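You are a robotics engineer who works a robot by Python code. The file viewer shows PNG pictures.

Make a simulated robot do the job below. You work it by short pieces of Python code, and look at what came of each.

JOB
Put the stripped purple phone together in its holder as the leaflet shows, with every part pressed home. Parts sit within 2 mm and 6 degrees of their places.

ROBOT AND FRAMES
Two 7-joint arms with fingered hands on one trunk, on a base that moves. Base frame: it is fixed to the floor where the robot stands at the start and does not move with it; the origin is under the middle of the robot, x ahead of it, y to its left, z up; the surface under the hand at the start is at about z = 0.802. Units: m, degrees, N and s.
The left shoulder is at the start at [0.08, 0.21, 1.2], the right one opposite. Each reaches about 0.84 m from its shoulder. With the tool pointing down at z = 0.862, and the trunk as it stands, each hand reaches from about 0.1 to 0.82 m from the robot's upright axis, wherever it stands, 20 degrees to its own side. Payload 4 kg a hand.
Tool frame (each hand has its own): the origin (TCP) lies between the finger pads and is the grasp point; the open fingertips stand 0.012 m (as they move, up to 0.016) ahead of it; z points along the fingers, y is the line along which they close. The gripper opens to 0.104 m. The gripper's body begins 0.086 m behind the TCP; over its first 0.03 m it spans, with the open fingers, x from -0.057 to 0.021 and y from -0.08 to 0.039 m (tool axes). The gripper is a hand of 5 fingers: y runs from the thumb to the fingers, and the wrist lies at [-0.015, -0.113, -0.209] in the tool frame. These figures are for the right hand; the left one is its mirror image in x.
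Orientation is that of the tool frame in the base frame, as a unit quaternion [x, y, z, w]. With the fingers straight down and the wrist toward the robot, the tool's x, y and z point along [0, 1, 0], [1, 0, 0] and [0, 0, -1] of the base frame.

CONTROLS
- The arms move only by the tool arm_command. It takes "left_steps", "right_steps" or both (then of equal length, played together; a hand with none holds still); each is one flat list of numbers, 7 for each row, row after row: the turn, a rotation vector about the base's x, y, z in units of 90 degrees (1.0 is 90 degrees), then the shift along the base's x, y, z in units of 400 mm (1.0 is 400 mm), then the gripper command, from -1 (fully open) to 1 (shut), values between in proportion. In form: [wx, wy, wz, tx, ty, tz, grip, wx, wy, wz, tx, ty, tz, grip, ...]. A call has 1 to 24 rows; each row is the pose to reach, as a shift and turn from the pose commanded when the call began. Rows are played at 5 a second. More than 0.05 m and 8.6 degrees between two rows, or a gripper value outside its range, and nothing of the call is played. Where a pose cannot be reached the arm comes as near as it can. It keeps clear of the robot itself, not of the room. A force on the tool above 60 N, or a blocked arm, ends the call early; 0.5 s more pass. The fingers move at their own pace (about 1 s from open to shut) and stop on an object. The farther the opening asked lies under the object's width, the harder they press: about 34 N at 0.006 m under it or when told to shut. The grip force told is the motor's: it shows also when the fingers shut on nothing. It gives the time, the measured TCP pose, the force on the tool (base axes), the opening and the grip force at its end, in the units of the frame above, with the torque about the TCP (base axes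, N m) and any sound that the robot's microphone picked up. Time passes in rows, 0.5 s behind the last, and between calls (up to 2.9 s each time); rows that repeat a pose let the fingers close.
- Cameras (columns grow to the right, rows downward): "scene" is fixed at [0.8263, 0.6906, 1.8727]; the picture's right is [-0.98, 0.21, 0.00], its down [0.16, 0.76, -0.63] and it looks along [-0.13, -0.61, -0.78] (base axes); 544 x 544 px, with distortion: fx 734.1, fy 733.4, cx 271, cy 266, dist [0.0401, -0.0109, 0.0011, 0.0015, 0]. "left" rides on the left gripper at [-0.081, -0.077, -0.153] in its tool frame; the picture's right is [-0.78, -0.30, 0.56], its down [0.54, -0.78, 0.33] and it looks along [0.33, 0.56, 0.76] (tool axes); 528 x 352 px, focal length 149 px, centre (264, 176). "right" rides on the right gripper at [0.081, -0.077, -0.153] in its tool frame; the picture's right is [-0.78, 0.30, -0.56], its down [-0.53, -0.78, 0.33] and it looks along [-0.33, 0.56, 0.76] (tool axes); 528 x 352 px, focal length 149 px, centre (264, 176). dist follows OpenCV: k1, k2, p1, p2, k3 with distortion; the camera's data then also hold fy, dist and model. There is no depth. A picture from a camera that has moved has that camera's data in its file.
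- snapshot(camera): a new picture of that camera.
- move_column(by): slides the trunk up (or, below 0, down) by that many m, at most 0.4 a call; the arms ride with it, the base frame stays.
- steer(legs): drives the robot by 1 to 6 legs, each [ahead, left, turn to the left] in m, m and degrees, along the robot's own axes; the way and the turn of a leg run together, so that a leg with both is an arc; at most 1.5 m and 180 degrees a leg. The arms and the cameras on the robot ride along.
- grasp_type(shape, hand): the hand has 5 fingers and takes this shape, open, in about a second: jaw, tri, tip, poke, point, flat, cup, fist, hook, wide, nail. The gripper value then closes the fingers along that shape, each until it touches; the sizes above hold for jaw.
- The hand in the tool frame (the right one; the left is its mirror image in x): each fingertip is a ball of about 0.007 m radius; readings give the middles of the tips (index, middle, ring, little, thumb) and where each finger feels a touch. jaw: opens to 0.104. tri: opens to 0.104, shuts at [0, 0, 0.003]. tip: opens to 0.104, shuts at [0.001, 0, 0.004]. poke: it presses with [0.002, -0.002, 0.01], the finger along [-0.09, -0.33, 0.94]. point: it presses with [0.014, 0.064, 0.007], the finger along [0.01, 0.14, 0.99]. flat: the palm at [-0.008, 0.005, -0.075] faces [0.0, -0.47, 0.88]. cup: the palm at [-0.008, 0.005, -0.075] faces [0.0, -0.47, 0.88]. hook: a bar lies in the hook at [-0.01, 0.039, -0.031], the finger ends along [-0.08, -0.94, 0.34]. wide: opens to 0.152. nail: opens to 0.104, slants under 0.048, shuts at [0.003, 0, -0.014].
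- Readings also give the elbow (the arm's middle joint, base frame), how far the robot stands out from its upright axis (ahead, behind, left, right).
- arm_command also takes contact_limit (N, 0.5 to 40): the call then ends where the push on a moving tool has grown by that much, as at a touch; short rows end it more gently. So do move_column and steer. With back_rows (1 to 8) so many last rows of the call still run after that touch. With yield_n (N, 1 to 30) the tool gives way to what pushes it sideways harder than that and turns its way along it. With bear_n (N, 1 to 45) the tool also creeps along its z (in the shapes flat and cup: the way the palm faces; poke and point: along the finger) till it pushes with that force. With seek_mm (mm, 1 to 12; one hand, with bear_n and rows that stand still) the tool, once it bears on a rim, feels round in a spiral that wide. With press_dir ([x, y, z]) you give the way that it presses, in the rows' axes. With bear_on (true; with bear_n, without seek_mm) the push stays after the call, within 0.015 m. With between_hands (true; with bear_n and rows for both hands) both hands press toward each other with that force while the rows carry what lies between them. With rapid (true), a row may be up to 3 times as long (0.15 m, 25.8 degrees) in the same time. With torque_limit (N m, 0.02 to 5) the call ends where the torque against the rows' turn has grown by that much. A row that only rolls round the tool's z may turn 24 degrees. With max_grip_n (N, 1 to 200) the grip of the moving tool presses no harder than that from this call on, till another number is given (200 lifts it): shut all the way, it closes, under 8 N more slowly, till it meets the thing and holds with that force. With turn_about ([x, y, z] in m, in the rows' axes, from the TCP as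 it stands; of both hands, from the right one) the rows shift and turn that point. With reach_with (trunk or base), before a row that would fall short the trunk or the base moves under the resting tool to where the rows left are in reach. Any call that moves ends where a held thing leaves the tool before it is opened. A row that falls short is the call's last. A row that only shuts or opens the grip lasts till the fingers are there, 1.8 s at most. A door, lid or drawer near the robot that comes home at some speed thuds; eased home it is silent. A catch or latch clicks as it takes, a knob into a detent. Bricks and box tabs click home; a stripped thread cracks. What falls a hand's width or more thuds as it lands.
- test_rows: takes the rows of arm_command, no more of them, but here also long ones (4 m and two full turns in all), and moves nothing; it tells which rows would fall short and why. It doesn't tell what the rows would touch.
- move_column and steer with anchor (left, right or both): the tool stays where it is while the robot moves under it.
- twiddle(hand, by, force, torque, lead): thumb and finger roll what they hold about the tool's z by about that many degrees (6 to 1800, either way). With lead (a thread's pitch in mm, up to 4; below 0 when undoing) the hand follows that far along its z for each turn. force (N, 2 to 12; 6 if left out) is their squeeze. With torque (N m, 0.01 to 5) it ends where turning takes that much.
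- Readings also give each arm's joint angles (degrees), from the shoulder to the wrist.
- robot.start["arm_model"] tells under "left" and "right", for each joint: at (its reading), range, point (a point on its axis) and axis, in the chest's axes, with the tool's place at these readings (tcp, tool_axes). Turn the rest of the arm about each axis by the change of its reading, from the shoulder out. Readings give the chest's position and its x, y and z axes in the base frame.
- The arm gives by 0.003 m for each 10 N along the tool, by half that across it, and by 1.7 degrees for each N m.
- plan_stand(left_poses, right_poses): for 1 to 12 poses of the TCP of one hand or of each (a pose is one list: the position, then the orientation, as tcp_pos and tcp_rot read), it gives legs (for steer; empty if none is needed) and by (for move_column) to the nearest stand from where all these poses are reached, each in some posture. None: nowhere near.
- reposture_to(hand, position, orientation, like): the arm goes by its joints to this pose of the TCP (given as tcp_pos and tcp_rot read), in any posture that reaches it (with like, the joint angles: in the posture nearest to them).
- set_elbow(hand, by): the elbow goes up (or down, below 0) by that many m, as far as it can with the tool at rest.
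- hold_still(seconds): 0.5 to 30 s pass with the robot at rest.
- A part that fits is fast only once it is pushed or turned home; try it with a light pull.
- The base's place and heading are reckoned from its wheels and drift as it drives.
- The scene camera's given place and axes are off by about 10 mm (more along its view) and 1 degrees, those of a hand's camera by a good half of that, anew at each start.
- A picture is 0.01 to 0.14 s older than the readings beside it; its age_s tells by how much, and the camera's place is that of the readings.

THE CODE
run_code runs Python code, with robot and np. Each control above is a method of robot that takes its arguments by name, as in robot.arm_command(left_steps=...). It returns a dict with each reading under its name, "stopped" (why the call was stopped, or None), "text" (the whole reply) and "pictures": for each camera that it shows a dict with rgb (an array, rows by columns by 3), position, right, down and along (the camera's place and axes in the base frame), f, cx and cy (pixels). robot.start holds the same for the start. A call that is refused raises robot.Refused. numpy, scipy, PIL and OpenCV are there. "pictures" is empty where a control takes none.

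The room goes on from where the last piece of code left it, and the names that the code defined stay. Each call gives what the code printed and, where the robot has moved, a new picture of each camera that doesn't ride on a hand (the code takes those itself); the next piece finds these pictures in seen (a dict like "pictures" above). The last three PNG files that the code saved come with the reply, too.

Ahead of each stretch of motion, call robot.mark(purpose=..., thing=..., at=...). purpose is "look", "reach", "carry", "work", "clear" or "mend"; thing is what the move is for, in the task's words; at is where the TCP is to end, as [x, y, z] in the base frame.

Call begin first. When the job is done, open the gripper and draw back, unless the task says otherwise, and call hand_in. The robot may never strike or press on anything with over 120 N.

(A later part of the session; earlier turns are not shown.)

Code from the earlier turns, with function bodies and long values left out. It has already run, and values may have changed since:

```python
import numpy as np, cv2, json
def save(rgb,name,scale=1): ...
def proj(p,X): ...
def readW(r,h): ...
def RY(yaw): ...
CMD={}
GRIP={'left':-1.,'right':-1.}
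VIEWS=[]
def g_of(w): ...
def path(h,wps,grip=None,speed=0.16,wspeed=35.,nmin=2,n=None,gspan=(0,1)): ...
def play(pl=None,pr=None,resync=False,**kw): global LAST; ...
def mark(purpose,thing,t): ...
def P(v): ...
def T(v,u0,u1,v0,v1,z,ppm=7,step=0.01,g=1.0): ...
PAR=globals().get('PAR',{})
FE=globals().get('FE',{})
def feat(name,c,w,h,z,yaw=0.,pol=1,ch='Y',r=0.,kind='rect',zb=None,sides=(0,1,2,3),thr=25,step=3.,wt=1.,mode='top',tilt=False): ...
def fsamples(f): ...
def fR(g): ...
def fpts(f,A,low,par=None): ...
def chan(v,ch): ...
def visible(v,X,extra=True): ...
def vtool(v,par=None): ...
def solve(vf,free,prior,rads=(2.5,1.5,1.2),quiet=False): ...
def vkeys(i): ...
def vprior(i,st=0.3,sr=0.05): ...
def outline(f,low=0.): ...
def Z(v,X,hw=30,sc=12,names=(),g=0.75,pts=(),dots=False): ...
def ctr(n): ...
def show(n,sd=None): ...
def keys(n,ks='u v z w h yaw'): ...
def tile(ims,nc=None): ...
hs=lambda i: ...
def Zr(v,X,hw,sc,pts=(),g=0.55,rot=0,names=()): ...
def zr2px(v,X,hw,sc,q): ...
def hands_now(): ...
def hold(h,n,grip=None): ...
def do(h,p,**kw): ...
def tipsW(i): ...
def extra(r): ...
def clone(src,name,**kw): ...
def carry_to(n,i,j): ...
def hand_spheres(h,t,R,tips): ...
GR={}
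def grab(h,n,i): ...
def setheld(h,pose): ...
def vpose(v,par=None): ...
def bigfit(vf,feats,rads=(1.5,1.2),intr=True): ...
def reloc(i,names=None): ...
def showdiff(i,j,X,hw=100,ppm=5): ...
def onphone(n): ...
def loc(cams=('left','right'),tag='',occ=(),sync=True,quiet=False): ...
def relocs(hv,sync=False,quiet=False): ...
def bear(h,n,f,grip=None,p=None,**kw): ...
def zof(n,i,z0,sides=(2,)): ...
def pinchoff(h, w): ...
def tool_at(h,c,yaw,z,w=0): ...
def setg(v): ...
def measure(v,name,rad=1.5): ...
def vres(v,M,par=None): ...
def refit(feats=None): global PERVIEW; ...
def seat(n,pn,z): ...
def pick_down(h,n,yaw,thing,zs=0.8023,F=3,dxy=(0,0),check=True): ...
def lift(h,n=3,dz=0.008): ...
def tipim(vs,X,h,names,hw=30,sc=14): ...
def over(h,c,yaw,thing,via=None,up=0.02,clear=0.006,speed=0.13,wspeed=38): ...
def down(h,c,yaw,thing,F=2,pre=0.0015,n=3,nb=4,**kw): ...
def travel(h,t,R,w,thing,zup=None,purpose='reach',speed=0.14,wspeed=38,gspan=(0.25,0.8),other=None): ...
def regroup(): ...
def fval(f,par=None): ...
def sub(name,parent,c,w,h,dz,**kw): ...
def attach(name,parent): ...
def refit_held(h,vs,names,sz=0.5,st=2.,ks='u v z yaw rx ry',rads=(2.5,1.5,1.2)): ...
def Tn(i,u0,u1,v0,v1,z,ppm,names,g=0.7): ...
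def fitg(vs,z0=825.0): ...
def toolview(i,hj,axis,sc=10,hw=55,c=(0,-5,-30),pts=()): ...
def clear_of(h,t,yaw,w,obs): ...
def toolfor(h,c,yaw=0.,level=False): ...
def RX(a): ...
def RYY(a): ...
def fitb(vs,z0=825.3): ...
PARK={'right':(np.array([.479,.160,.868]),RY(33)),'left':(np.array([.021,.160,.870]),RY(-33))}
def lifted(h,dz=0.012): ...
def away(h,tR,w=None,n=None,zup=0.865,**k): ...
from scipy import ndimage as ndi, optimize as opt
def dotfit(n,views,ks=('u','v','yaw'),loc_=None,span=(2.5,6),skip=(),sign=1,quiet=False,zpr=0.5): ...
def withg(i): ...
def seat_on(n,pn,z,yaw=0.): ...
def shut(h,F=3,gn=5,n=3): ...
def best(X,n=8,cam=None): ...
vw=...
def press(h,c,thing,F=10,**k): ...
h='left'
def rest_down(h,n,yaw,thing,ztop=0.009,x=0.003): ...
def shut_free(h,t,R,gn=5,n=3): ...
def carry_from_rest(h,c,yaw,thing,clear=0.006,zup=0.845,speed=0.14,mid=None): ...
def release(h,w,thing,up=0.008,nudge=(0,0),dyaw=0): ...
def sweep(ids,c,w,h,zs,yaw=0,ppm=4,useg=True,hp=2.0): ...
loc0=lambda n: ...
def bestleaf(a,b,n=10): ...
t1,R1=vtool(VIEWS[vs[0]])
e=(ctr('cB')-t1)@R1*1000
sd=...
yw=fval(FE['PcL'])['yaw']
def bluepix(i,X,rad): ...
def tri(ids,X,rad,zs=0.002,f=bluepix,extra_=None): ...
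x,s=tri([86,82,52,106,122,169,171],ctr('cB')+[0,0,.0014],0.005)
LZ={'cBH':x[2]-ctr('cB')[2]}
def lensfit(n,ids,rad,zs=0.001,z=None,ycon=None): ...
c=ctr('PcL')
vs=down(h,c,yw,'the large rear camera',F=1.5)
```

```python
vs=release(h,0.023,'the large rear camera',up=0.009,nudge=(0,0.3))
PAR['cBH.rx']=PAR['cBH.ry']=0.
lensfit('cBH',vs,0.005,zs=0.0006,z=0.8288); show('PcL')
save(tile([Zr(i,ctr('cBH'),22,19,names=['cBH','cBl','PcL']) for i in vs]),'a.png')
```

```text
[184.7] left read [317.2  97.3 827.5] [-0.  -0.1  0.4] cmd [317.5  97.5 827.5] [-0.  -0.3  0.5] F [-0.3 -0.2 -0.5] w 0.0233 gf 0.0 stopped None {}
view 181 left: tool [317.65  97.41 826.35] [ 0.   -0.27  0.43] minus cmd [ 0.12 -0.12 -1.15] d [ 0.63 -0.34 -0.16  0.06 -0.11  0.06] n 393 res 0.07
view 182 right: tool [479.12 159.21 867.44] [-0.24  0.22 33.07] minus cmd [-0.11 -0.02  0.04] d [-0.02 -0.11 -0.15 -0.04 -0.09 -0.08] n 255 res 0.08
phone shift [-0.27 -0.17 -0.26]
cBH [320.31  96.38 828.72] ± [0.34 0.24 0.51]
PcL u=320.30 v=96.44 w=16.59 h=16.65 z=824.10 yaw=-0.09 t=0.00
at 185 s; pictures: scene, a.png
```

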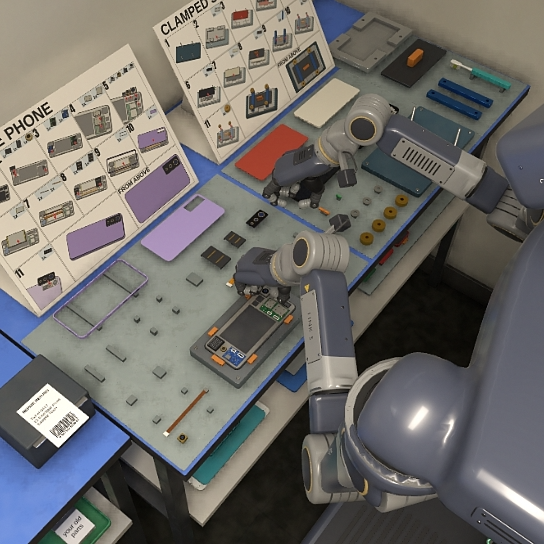

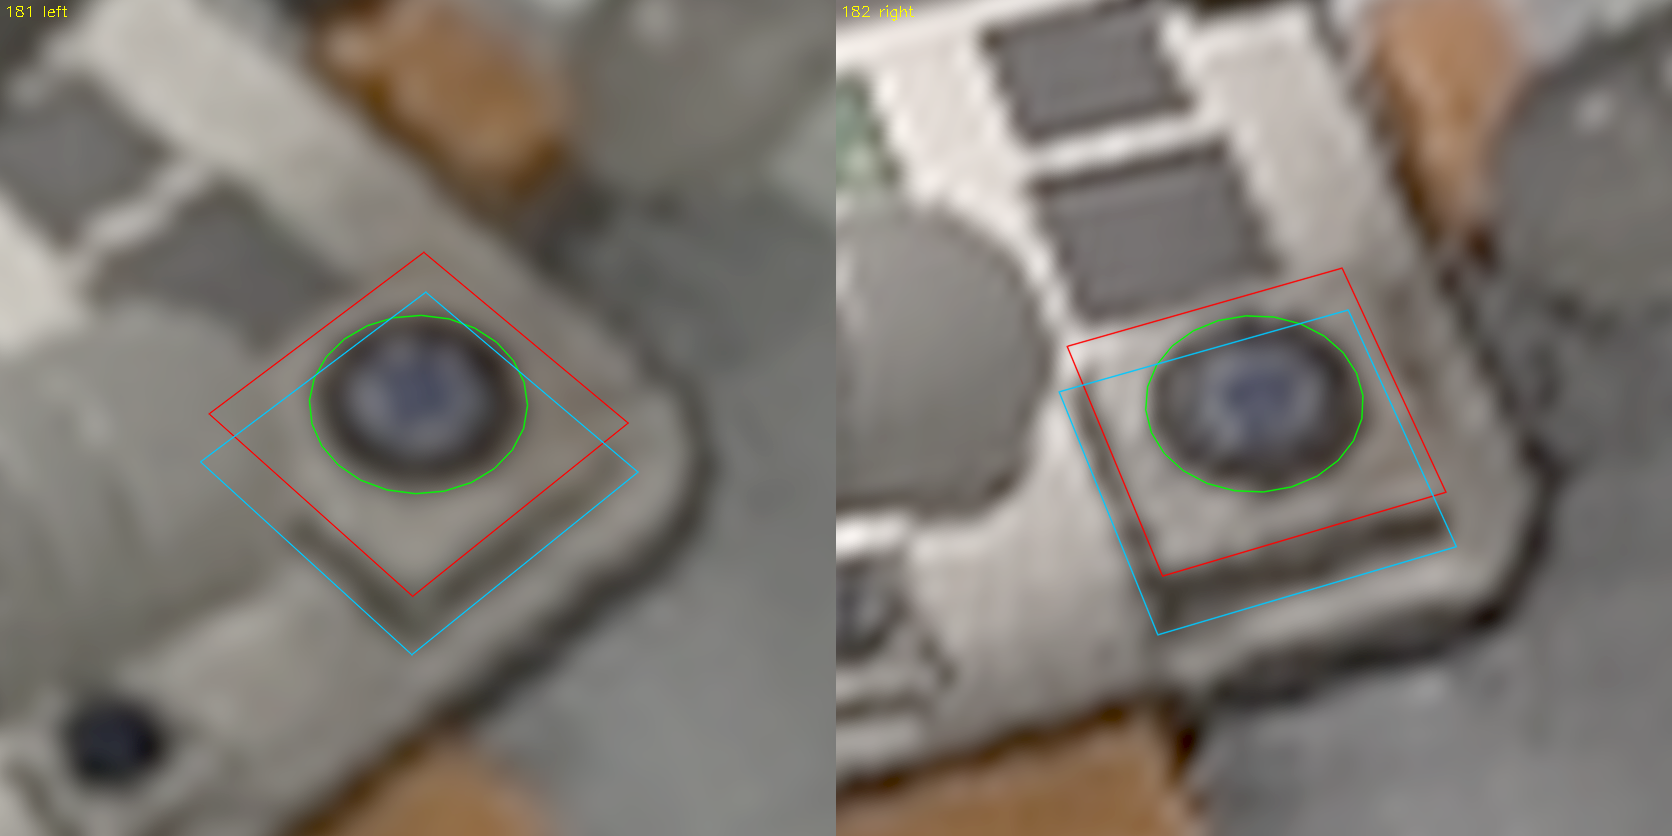

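```python
c=ctr('cBH')+[0,0,0.002]
r=press(h,c,'the large rear camera',12,oy=0.003)
feat('cG',(29.4,31.4),12,12,812.9,0,pol=1,ch='RB',thr=12,step=1.5,mode='sil',zb=2.8)
x,s=tri([106,68,72,60,113],np.array([.0294,.0314,.8145]),0.004); print('gold lens',(x*1000).round(2),(s*1000).round(2))
sd=solve({i:['cG'] for i in vw['cG']},keys('cG','u v z w h yaw t'),{'cG.t':(2.8,.5)},(2,1.5,1.2)); show('cG',sd); xg=x
if r.get('heard')=='snap':
    seat_on('cBH','PcL',827.4); attach('cBl','cBH')
    t,R=tool_at(h,ctr('cG'),0,0.813); t[0]-=0.0006
    r=travel(h,t,R,0.021,'the gold rear camera',zup=0.852,speed=0.16)
    vs=loc(tag='cG_hover')
    sd=solve({vs[0]:['cG']},keys('cG','u v'),{},(2,1.2)); show('cG',sd)
    save(tile([Zr(vs[0],ctr('cG'),30,14,names=['cG']),Zr(vs[1],ctr('cBH'),22,19,names=['cBH','cBl'])]),'a.png')
```

```text
[186.0] left read [315.5  93.3 826.8] [-0.1 -0.2  0.4] cmd [316.8  93.4 826.4] [ 0.  -0.3  0.4] F [0.6 0.2 0.4] w 0.0 gf 0.1 stopped None {}
[187.5] left read [317.5  95.5 820.7] [ 0.4 -0.8  0.5] cmd [316.8  93.4 826.4] [ 0.  -0.3  0.4] F [-1.6 -0.3 12.1] w 0.0 gf 4.7 stopped None {'left_mean force': [0.84, -0.03, 7.79], 'left_touch': [[-0.0048, 0.0015, -0.0108], None, None, None, None], 'right_mean force': [0.08, -0.16, 0.13], 'heard': 'snap'}
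gold lens [ 29.31  31.02 815.29] [0.09 0.09 0.4 ]
fit {52: (11, 1.05), 60: (14, 0.39), 122: (20, 0.31), 72: (26, 0.28), 106: (26, 0.47), 68: (26, 0.14), 116: (20, 0.28)}
cG u=29.37±0.03 v=31.28±0.03 w=11.56±0.07 h=11.44±0.10 z=813.81±0.15 yaw=0.05±0.43 t=3.64±0.28
[190.3] left read [ 25.8  33.3 816. ] [0.1 0.2 0. ] cmd [ 26.6  32.1 813. ] [ 0. -0.  0.] F [0.7 0.8 0.2] w 0.022 gf 0.0 stopped None {}
view 183 left: tool [ 26.76  32.57 816.17] [0.11 0.16 0.04] minus cmd [0.19 0.49 3.17] d [ 0.5  -0.33  0.01  0.04  0.01  0.03] n 220 res 0.09
view 184 right: tool [478.77 159.25 867.52] [-0.25  0.21 33.06] minus cmd [-0.36  0.04  0.08] d [ 0.08 -0.1  -0.18 -0.05 -0.08 -0.09] n 449 res 0.07
phone shift [-0.41 -0.14 -0.24]
fit {183: (12, 0.06)}
cG u=28.77±0.23 v=31.29±0.24 w=11.56 h=11.44 z=813.81 yaw=0.05 t=3.64
Traceback (most recent call last):
  File "code124", line 12, in <module>
    save(tile([Zr(vs[0],ctr('cG'),30,14,names=['cG']),Zr(vs[1],ctr('cBH'),22,19,names=['cBH','cBl'])]),'a.png')
         ~~~~^^^^^^^^^^^^^^^^^^^^^^^^^^^^^^^^^^^^^^^^^^^^^^^^^^^^^^^^^^^^^^^^^^^^^^^^^^^^^^^^^^^^^^^^^
ValueError: all the input array dimensions except for the concatenation axis must match exactly, but along dimension 0, the array at index 0 has size 840 and the array at index 1 has size 836
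at 190 s; pictures: scene
```

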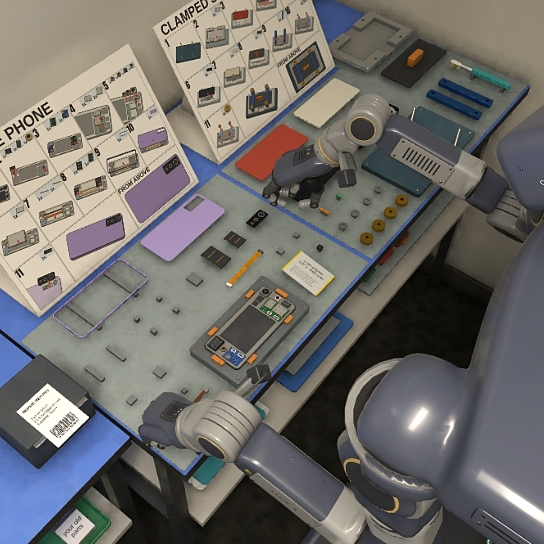

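```python
def tile(ims,nc=None):
    nc=nc or len(ims); H=max(i.shape[0] for i in ims); W=max(i.shape[1] for i in ims); nr=-(-len(ims)//nc)
    o=np.zeros((H*nr,W*nc,3),np.uint8)
    for k,i in enumerate(ims): o[k//nc*H:k//nc*H+i.shape[0],k%nc*W:k%nc*W+i.shape[1]]=i
    return o
x,s=tri([106,68,72,60,113,183],np.array([.0294,.0314,.8150]),0.004); print('gold lens',(x*1000).round(2),(s*1000).round(2))
PAR.update({'cG.u':x[0]*1000,'cG.v':x[1]*1000,'cG.z':813.3,'cG.w':12.,'cG.h':12.,'cG.t':3.1,'cG.yaw':0.}); LZ['cG']=LZ['cGH']=x[2]-0.8133
print(bluepix(183,x,0.004)*1000)
print('big lens in pocket',bluepix(184,ctr('cBH')+[0,0,LZ['cBH']],0.005)*1000,ctr('cBH')*1000)
save(tile([Zr(vs[0],ctr('cG'),30,14,names=['cG']),Zr(vs[1],ctr('cBH'),22,19,names=['cBH','cBl'])]),'a.png')
```

```text
gold lens [ 29.29  31.03 815.53] [0.09 0.08 0.27]
[ 29.14345469  31.06604381 815.53445502]
big lens in pocket [320.60437613  96.71927191 829.45063057] [320.15325386  96.50315127 827.4       ]
at 190 s; pictures: a.png
```

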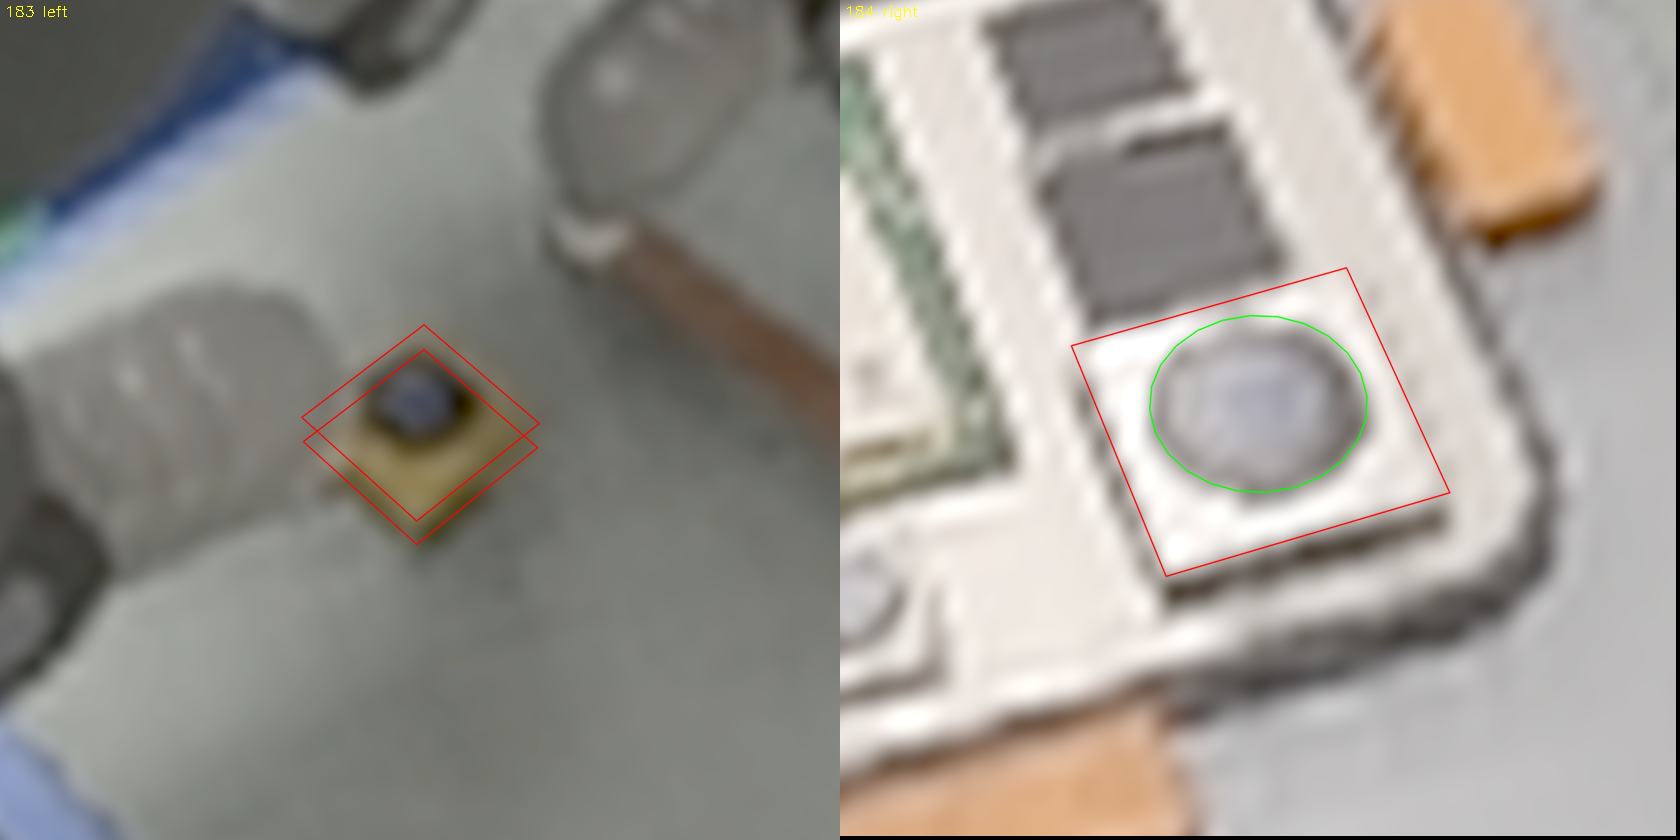

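```python
vs,tg,Rg=rest_down(h,'cG',0,'the gold rear camera',ztop=0.0093,x=0.003)
x=bluepix(vs[0],ctr('cG')+[0,0,LZ['cG']],0.004); print(x*1000)
t1,R1=vtool(VIEWS[vs[0]]); e=(x-t1)@R1*1000; im0=tipim(vs,ctr('cG'),h,['cG'],22,18)[0]
if abs(e[0]+3)<2 and abs(e[1]+0.8)<2 and abs(t1[2]-tg[2])<0.0015:
    r=shut_free(h,tg,Rg)
    vs=loc(tag='cG_shut'); clone('cG','cGH'); lensfit('cGH',vs[:1],0.004,zs=0.0002); grab(h,'cGH',vs[0])
save(tile([im0,tipim(vs,ctr('cG'),h,['cGH' if 'cGH' in FE else 'cG'],22,18)[0]]),'a.png')
```

```text
[191.6] left read [ 25.8  32.4 802.7] [-0.4 -0.1  0. ] cmd [ 26.3  31.8 804. ] [0. 0. 0.] F [0.1 0.  0.2] w 0.022 gf 0.0 stopped None {}
view 185 left: tool [ 26.14  32.23 802.28] [-0.35 -0.16  0.03] minus cmd [-0.16  0.39 -1.72] d [-0.06  0.14 -0.14  0.03  0.02  0.02] n 196 res 0.09
view 186 right: tool [478.67 159.31 867.49] [-0.29  0.21 33.06] minus cmd [-0.1   0.05 -0.03] d [ 0.11 -0.15  0.26 -0.01 -0.03 -0.03] n 452 res 0.07
phone shift [-0.38 -0.13 -0.22]
part in tool frame [ -3.2  -1.3 -11. ] miss [-0.16  0.39 -1.72]
[ 29.06478393  30.86607526 815.53445502]
at 192 s; pictures: scene, a.png
```

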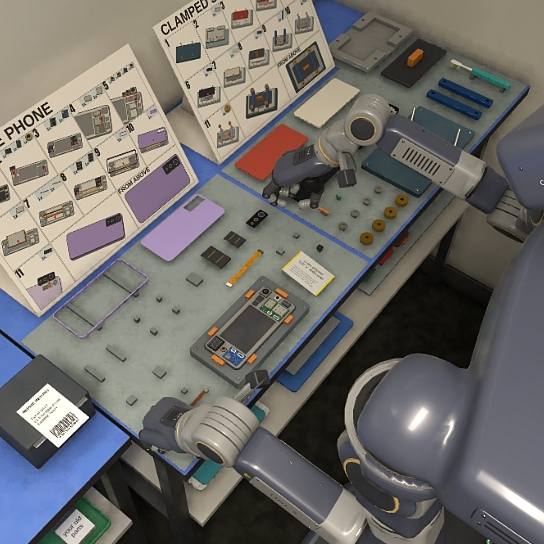

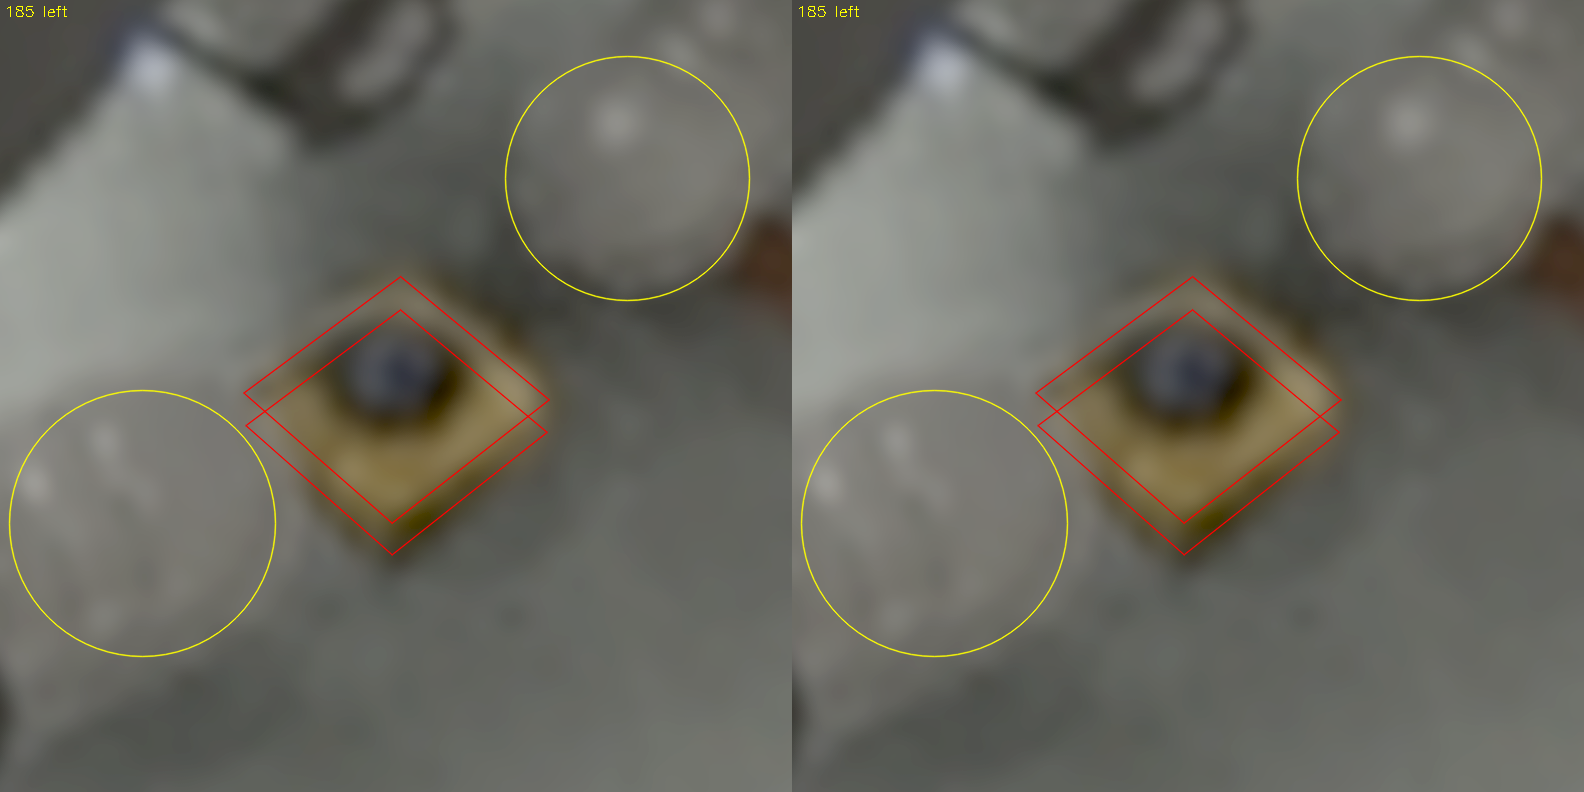

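```python
r=shut_free(h,tg-[0,0,0.0003],Rg)
vs=loc(tag='cG_shut'); clone('cG','cGH'); 
sd=solve({vs[0]:['cGH']},keys('cGH','u v'),{},(2,1.2)); show('cGH',sd)
print(bluepix(vs[0],ctr('cGH')+[0,0,LZ['cG']],0.004)*1000); grab(h,'cGH',vs[0])
save(tipim(vs,ctr('cG'),h,['cGH'],22,18)[0],'a.png')
```

```text
[192.7] left read [ 27.2  32.2 804.6] [ 0.3 -0.2 -0.1] cmd [ 26.3  31.8 803.7] [0. 0. 0.] F [0.4 0.6 0.2] w 0.0077 gf 4.9 stopped None {'left_mean force': [-0.11, -0.18, 0.56], 'left_touch': [[0.0009, 0.0032, -0.0078], None, None, None, [-0.0001, -0.0077, -0.0087]], 'right_mean force': [-0.14, 0.09, 0.04]}
[-0.0042, 0.0092, -0.0129] [-0.0011, -0.0144, -0.0152]
view 187 left: tool [ 26.91  31.9  804.27] [ 0.31 -0.2   0.02] minus cmd [0.62 0.07 0.57] d [-0.28 -0.15  0.09  0.08  0.05  0.05] n 204 res 0.1
view 188 right: tool [478.91 159.07 867.53] [-0.21  0.22 33.04] minus cmd [ 0.25 -0.24  0.04] d [ 0.14 -0.27  0.3  -0.   -0.06 -0.05] n 438 res 0.07
phone shift [-0.39 -0.13 -0.25]
fit {187: (7, 0.05)}
cGH u=28.87±0.20 v=31.04±10.00 w=12.00 h=12.00 z=813.30 yaw=0.00 t=3.10
[ 29.48950654  29.8615294  815.53445502]
in hand [-1.99 -0.81 -9.02] yaw -0.02
at 193 s; pictures: scene, a.png
```

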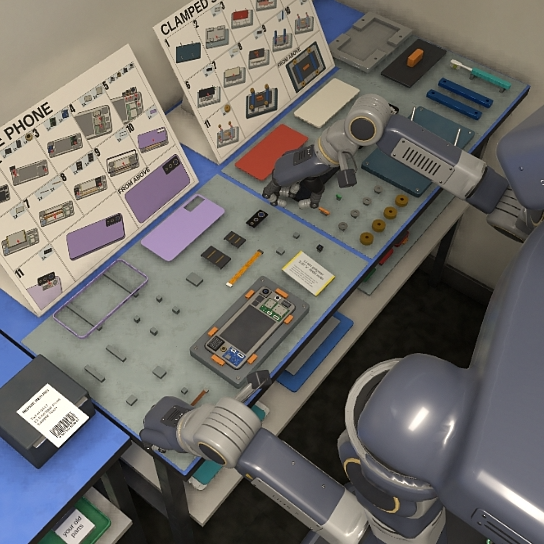

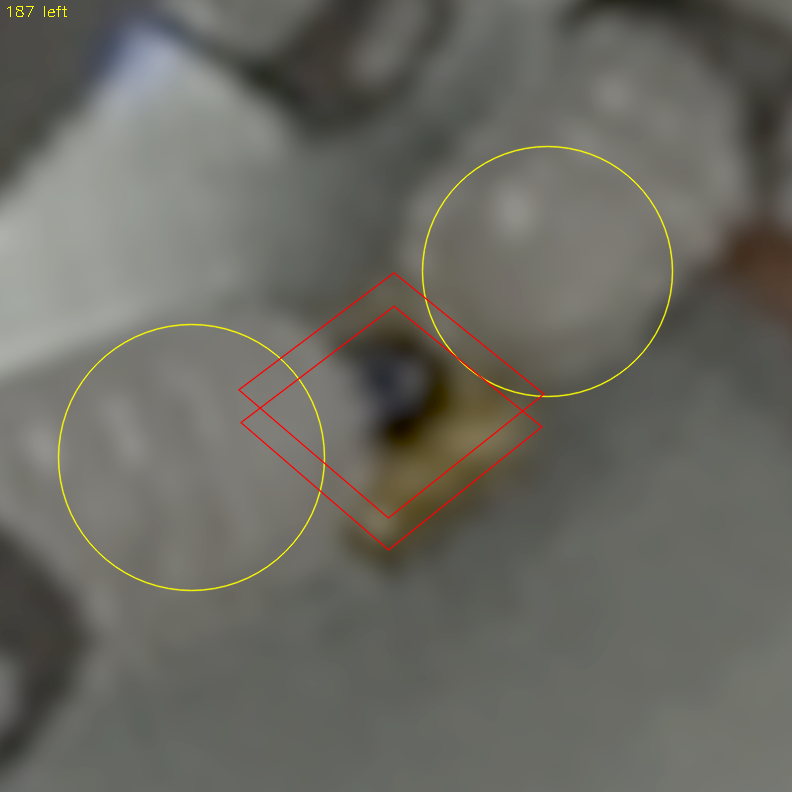

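```python
PAR['cGH.u']=29.3; PAR['cGH.v']=29.9; grab(h,'cGH',vs[0])
c=ctr('PcM'); c[2]=0.8280; yw=fval(FE['PcM'])['yaw']
vs=carry_from_rest(h,c,yw,'the gold rear camera',zup=0.848); show('PcM')
lensfit('cGH',vs,0.004,ycon=(vs[0],-0.0023)); 
save(tile([Zr(i,ctr('cGH'),20,20,names=['cGH','PcM']) for i in vs]),'a.png')
```

```text
in hand [-2.42 -1.96 -9.03] yaw -0.02
[195.9] left read [302.4  98.2 823.9] [ 0.1  0.2 -0.2] cmd [301.3  98.5 825. ] [ 0.  -0.  -0.1] F [-0.9 -0.7  0.1] w 0.0069 gf 5.0 stopped None {'left_touch': [[-0.0001, 0.0044, -0.0083], None, None, None, [0.0008, -0.0084, -0.0071]]}
view 189 left: tool [301.85  98.13 823.51] [ 0.13  0.2  -0.22] minus cmd [ 0.54 -0.36 -1.46] d [ 0.12 -0.16 -0.02  0.08 -0.02  0.01] n 387 res 0.07
view 190 right: tool [478.95 159.09 867.48] [-0.22  0.22 33.07] minus cmd [ 0.03  0.02 -0.05] d [ 0.12 -0.19  0.25 -0.02 -0.07 -0.02] n 264 res 0.08
phone shift [-0.33 -0.16 -0.27]
cGH u=304.29 v=96.14 w=12.00 h=12.00 z=832.53 yaw=-0.24 t=3.10 rx=-0.18 ry=0.41
PcM u=303.79 v=96.48 w=12.43 h=12.63 z=824.10 yaw=-0.10 t=0.00
cGH [305.46  96.27 833.28] ± [0.39 0.23 0.55]
at 196 s; pictures: scene, a.png
```

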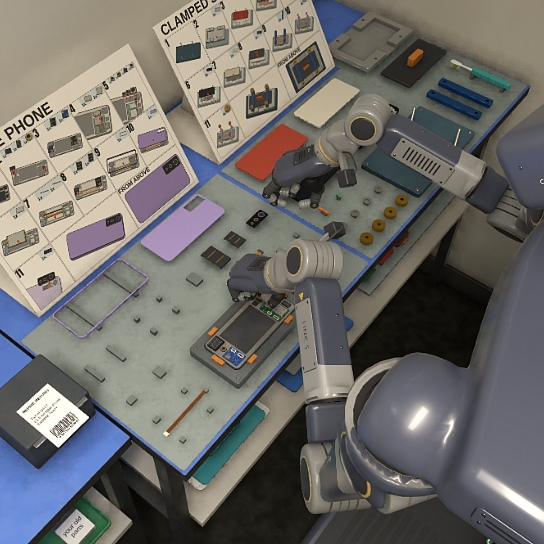

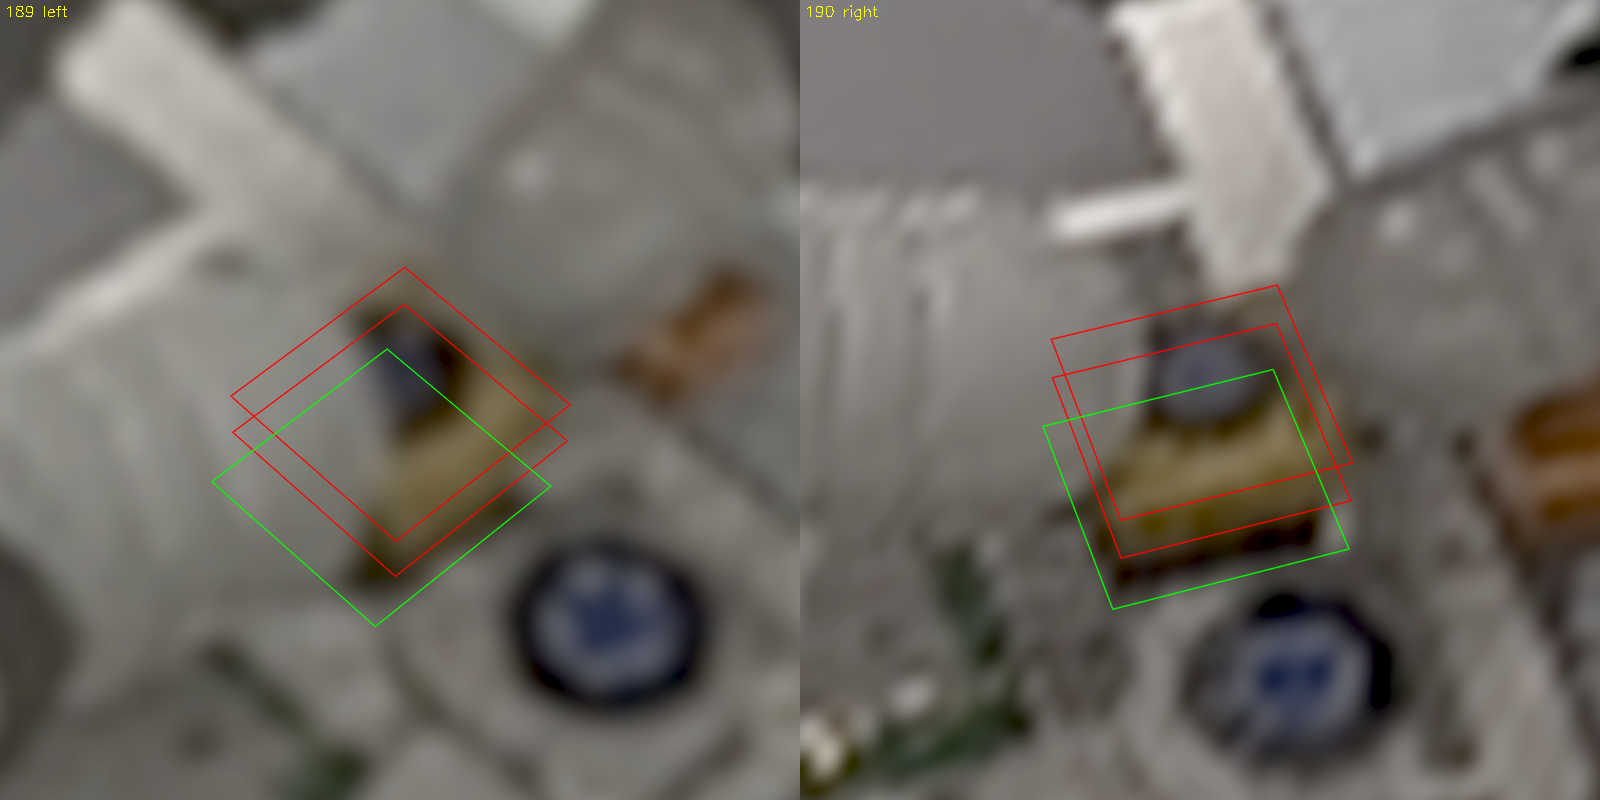

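```python
sd=solve({i:['cGH'] for i in vs},keys('cGH','u'),{},(1.5,1.2)); show('cGH',sd)
PAR.update({'cGH.u':304.9,'cGH.v':96.3,'cGH.z':832.8}); grab(h,'cGH',vs[0])
c=ctr('PcM'); c[2]=0.8280
vs=down(h,c,yw,'the gold rear camera',F=2)
zz=PAR['cGH.z']/1000
lensfit('cGH',vs,0.004,zs=0.0004,ycon=(vs[0],-0.002)); show('PcM')
save(tile([Zr(i,ctr('cGH'),20,20,names=['cGH','PcM']) for i in vs]),'a.png')
```

```text
fit {189: (5, 0.28), 190: (8, 0.25)}
cGH u=304.89±0.17 v=96.27 w=12.00 h=12.00 z=833.28 yaw=-0.24 t=3.10 rx=-0.18 ry=0.41
in hand [-3.03 -1.8  -9.3 ] yaw -0.02
[197.6] left read [301.4  98.7 818.8] [-0.5 -0.1 -0.1] cmd [300.8  98.3 820.2] [ 0.   0.  -0.1] F [ 0.6 -0.   1.2] w 0.0067 gf 5.1 stopped None {'left_mean force': [-0.26, -0.59, 1.5], 'left_touch': [[-0.001, 0.004, -0.0083], None, None, None, [-0.0018, -0.0122, -0.0074]], 'right_mean force': [0.04, 0.33, -0.24], 'heard': 'snap'}
[-0.004, 0.0101, -0.0131] [-0.0031, -0.0125, -0.0156]
view 191 left: tool [300.87  97.83 817.59] [-0.38 -0.11 -0.25] minus cmd [ 0.11 -0.45 -1.11] d [-0.79 -0.54 -0.8   0.08 -0.01 -0.03] n 389 res 0.09
view 192 right: tool [479.05 159.09 867.54] [-0.23  0.18 33.07] minus cmd [ 0.11 -0.    0.06] d [-0.38  0.08 -0.39  0.02 -0.09 -0.05] n 253 res 0.09
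phone shift [-0.36 -0.15 -0.25]
cGH u=303.88 v=96.08 w=12.00 h=12.00 z=826.91 yaw=-0.27 t=3.10 rx=-0.69 ry=0.09
to go [-0.08  0.4   1.09]
cGH [304.09  96.37 827.19] ± [0.27 0.18 0.34]
PcM u=303.75 v=96.50 w=12.43 h=12.63 z=824.10 yaw=-0.08 t=0.00
at 198 s; pictures: scene, a.png
```

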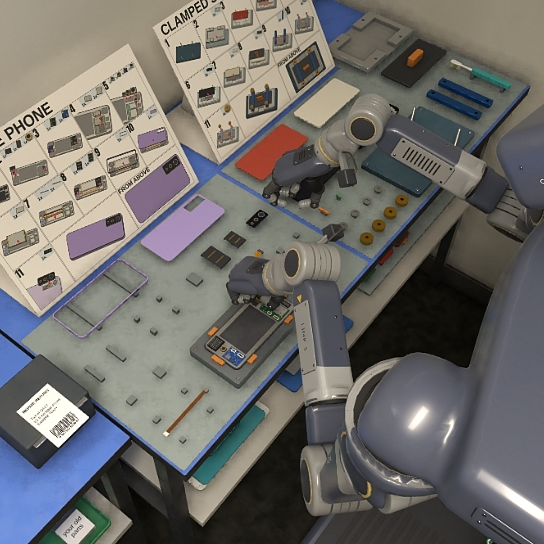

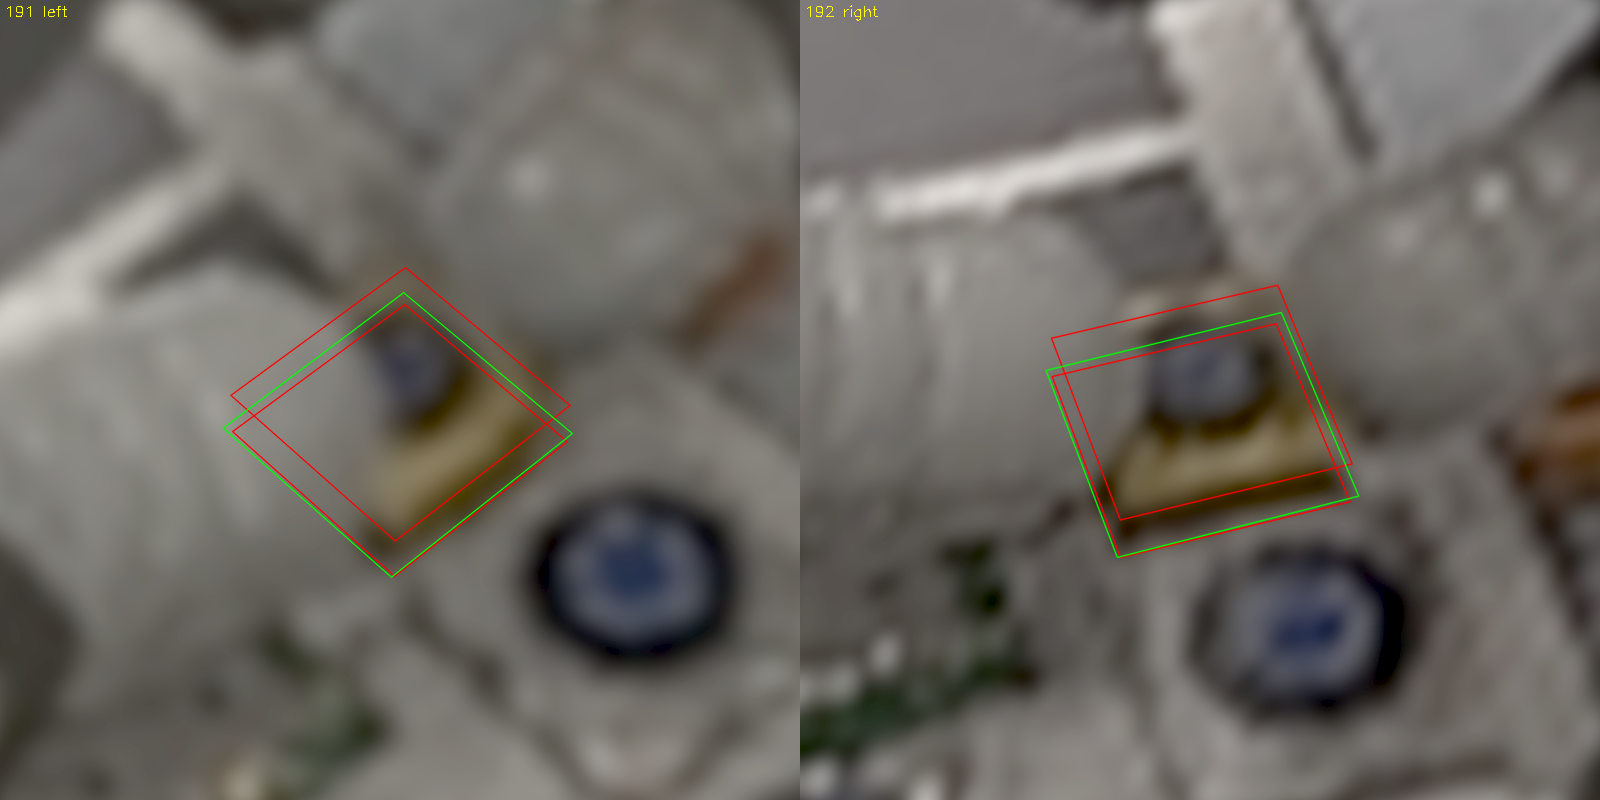

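```python
vs=release(h,0.019,'the gold rear camera',up=0.009)
PAR['cGH.rx']=PAR['cGH.ry']=0.
def lensz(i,pn,z0,rad=0.004):
    c=ctr(pn); X=bluepix(i,np.r_[c[:2],z0],rad); o=VIEWS[i]['pose']['position']; d=X-o; k=((c[:2]-o[:2])@d[:2])/(d[:2]@d[:2]); Y=o+k*d
    return round(Y[2]*1000,2),((Y[:2]-c[:2])*1000).round(2)
for i in vs: print(i,'gold lens z',lensz(i,'PcM',0.8288),'big',lensz(i,'PcL',0.8294,0.005),'white',lensz(i,'Pfront',0.827,0.003))
x,s=tri([86,82,52,106,122,155],np.array([.0942,.0313,.8138]),0.003); print('white lens on rest',(x*1000).round(2),(s*1000).round(2))
save(tile([Zr(i,ctr('cGH'),22,19,names=['PcM']) for i in vs]),'a.png')
```

```text
[199.4] left read [299.5  97.8 825.7] [-0.4 -0.1  0. ] cmd [300.9  97.8 827.7] [-0.4 -0.1 -0.2] F [-0.2  0.3  0.1] w 0.0223 gf 0.0 stopped None {}
view 193 left: tool [299.85  97.65 825.08] [-0.33 -0.06 -0.19] minus cmd [-1.02 -0.18 -2.62] d [-0.15  0.02 -0.25  0.1  -0.01 -0.12] n 408 res 0.07
view 194 right: tool [479.06 159.2  867.52] [-0.24  0.2  33.07] minus cmd [0.11 0.11 0.04] d [-0.4   0.08 -0.46 -0.   -0.08 -0.05] n 280 res 0.08
phone shift [-0.33 -0.19 -0.24]
193 gold lens z (np.float64(828.66), array([-0.18, -0.19])) big (np.float64(829.0), array([0.05, 0.04])) white (np.float64(827.89), array([-0.04, -0.05]))
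194 gold lens z (np.float64(828.86), array([-0.07, -0.23])) big (np.float64(828.9), array([0.01, 0.03])) white (np.float64(827.82), array([-0.02, -0.12]))
white lens on rest [ 94.21  31.26 814.03] [0.08 0.09 0.2 ]
at 199 s; pictures: scene, a.png
```

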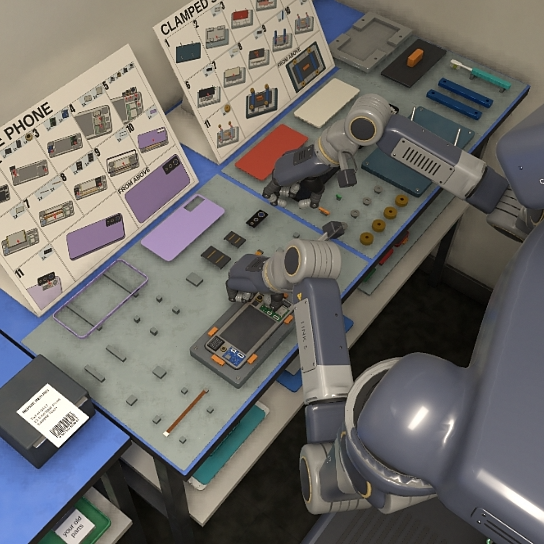

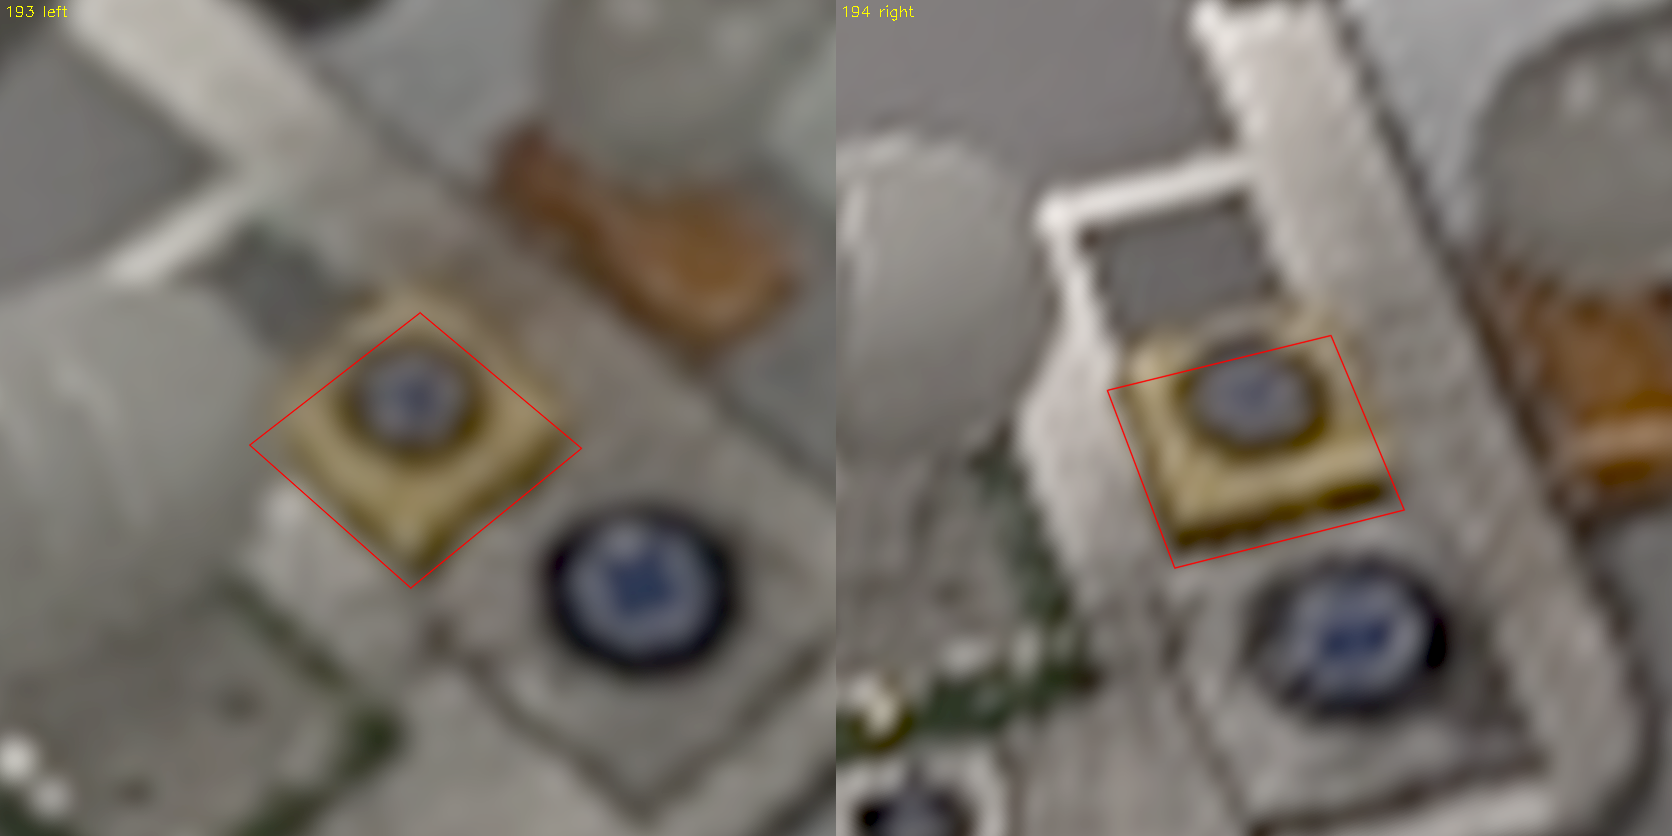

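```python
seat_on('cGH','PcM',826.55)
x,s=tri([133,131,137,124,140,64,194],ctr('cK')+[0,0,0.002],0.003); print('black lens',(x*1000).round(2),(s*1000).round(2)); show('cK')
PAR.update({'cK.u':474.1,'cK.v':87.4,'cK.w':10.,'cK.h':10.,'cK.yaw':0.,'cK.z':812.6,'cK.t':2.6}); LZ['cK']=LZ['cKH']=x[2]-0.8126
pl=away('left',PARK['left'],0.016)
h='right'; t,R=tool_at(h,ctr('cK'),0,0.813); t[0]+=0.0006
t0,R0=CMD[h]
pr=[(t0,R0,GRIP[h])]*2+path(h,[(t+[0.002,0.012,0.02],RY(3)),(t,R)],g_of(0.019),n=len(pl)-2)
mark('reach','the small black rear camera',t)
r=play(pl,pr)
vs=loc(tag='cK_hover')
sd=solve({vs[1]:['cK']},keys('cK','u v'),{},(2,1.2)); show('cK',sd); print(bluepix(vs[1],x,0.003)*1000)
save(tile([Zr(vs[1],ctr('cK'),25,17,names=['cK']),Zr(vs[0],ctr('PcM'),25,17,names=['PcS'])]),'a.png')
save(tile([P(VIEWS[vs[0]])['rgb'],P(VIEWS[vs[1]])['rgb']]),'c.png',1.7)
```

```text
black lens [474.07  87.56 814.6 ] [0.12 0.12 0.25]
cK u=474.04 v=87.46 w=10.17 h=10.17 z=812.38 yaw=0.75 t=2.90
[202.4] left read [ 19.9 162.4 869.4] [  0.1  -0.1 -32.6] cmd [ 21. 160. 870.] [  0.  -0. -33.] F [-0.2 -0.5 -0.1] w 0.0163 gf 0.0 stopped None {}
[202.4] right read [477.   86.1 811.9] [-0.  -0.1  0.2] cmd [476.9  88.2 813. ] [-0.  0.  0.] F [-0.1 -1.1 -0.2] w 0.0189 gf 0.1 stopped None {}
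view 195 left: tool [ 19.45 161.88 869.59] [  0.15  -0.25 -32.61] minus cmd [-1.55  1.88 -0.41] d [ 0.16 -0.78  0.18  0.   -0.11 -0.01] n 370 res 0.08
view 196 right: tool [477.38  88.13 813.41] [ 0.02 -0.08  0.15] minus cmd [ 0.48 -0.07  0.41] d [ 0.09  0.28  0.91  0.08 -0.02 -0.02] n 358 res 0.08
phone shift [-0.31 -0.12 -0.24]
fit {196: (17, 0.08)}
cK u=473.82±0.21 v=87.31±0.25 w=10.00 h=10.00 z=812.60 yaw=0.00 t=2.60
[474.2414542   87.65595453 814.59809343]
at 202 s; pictures: scene, a.png, c.png
```

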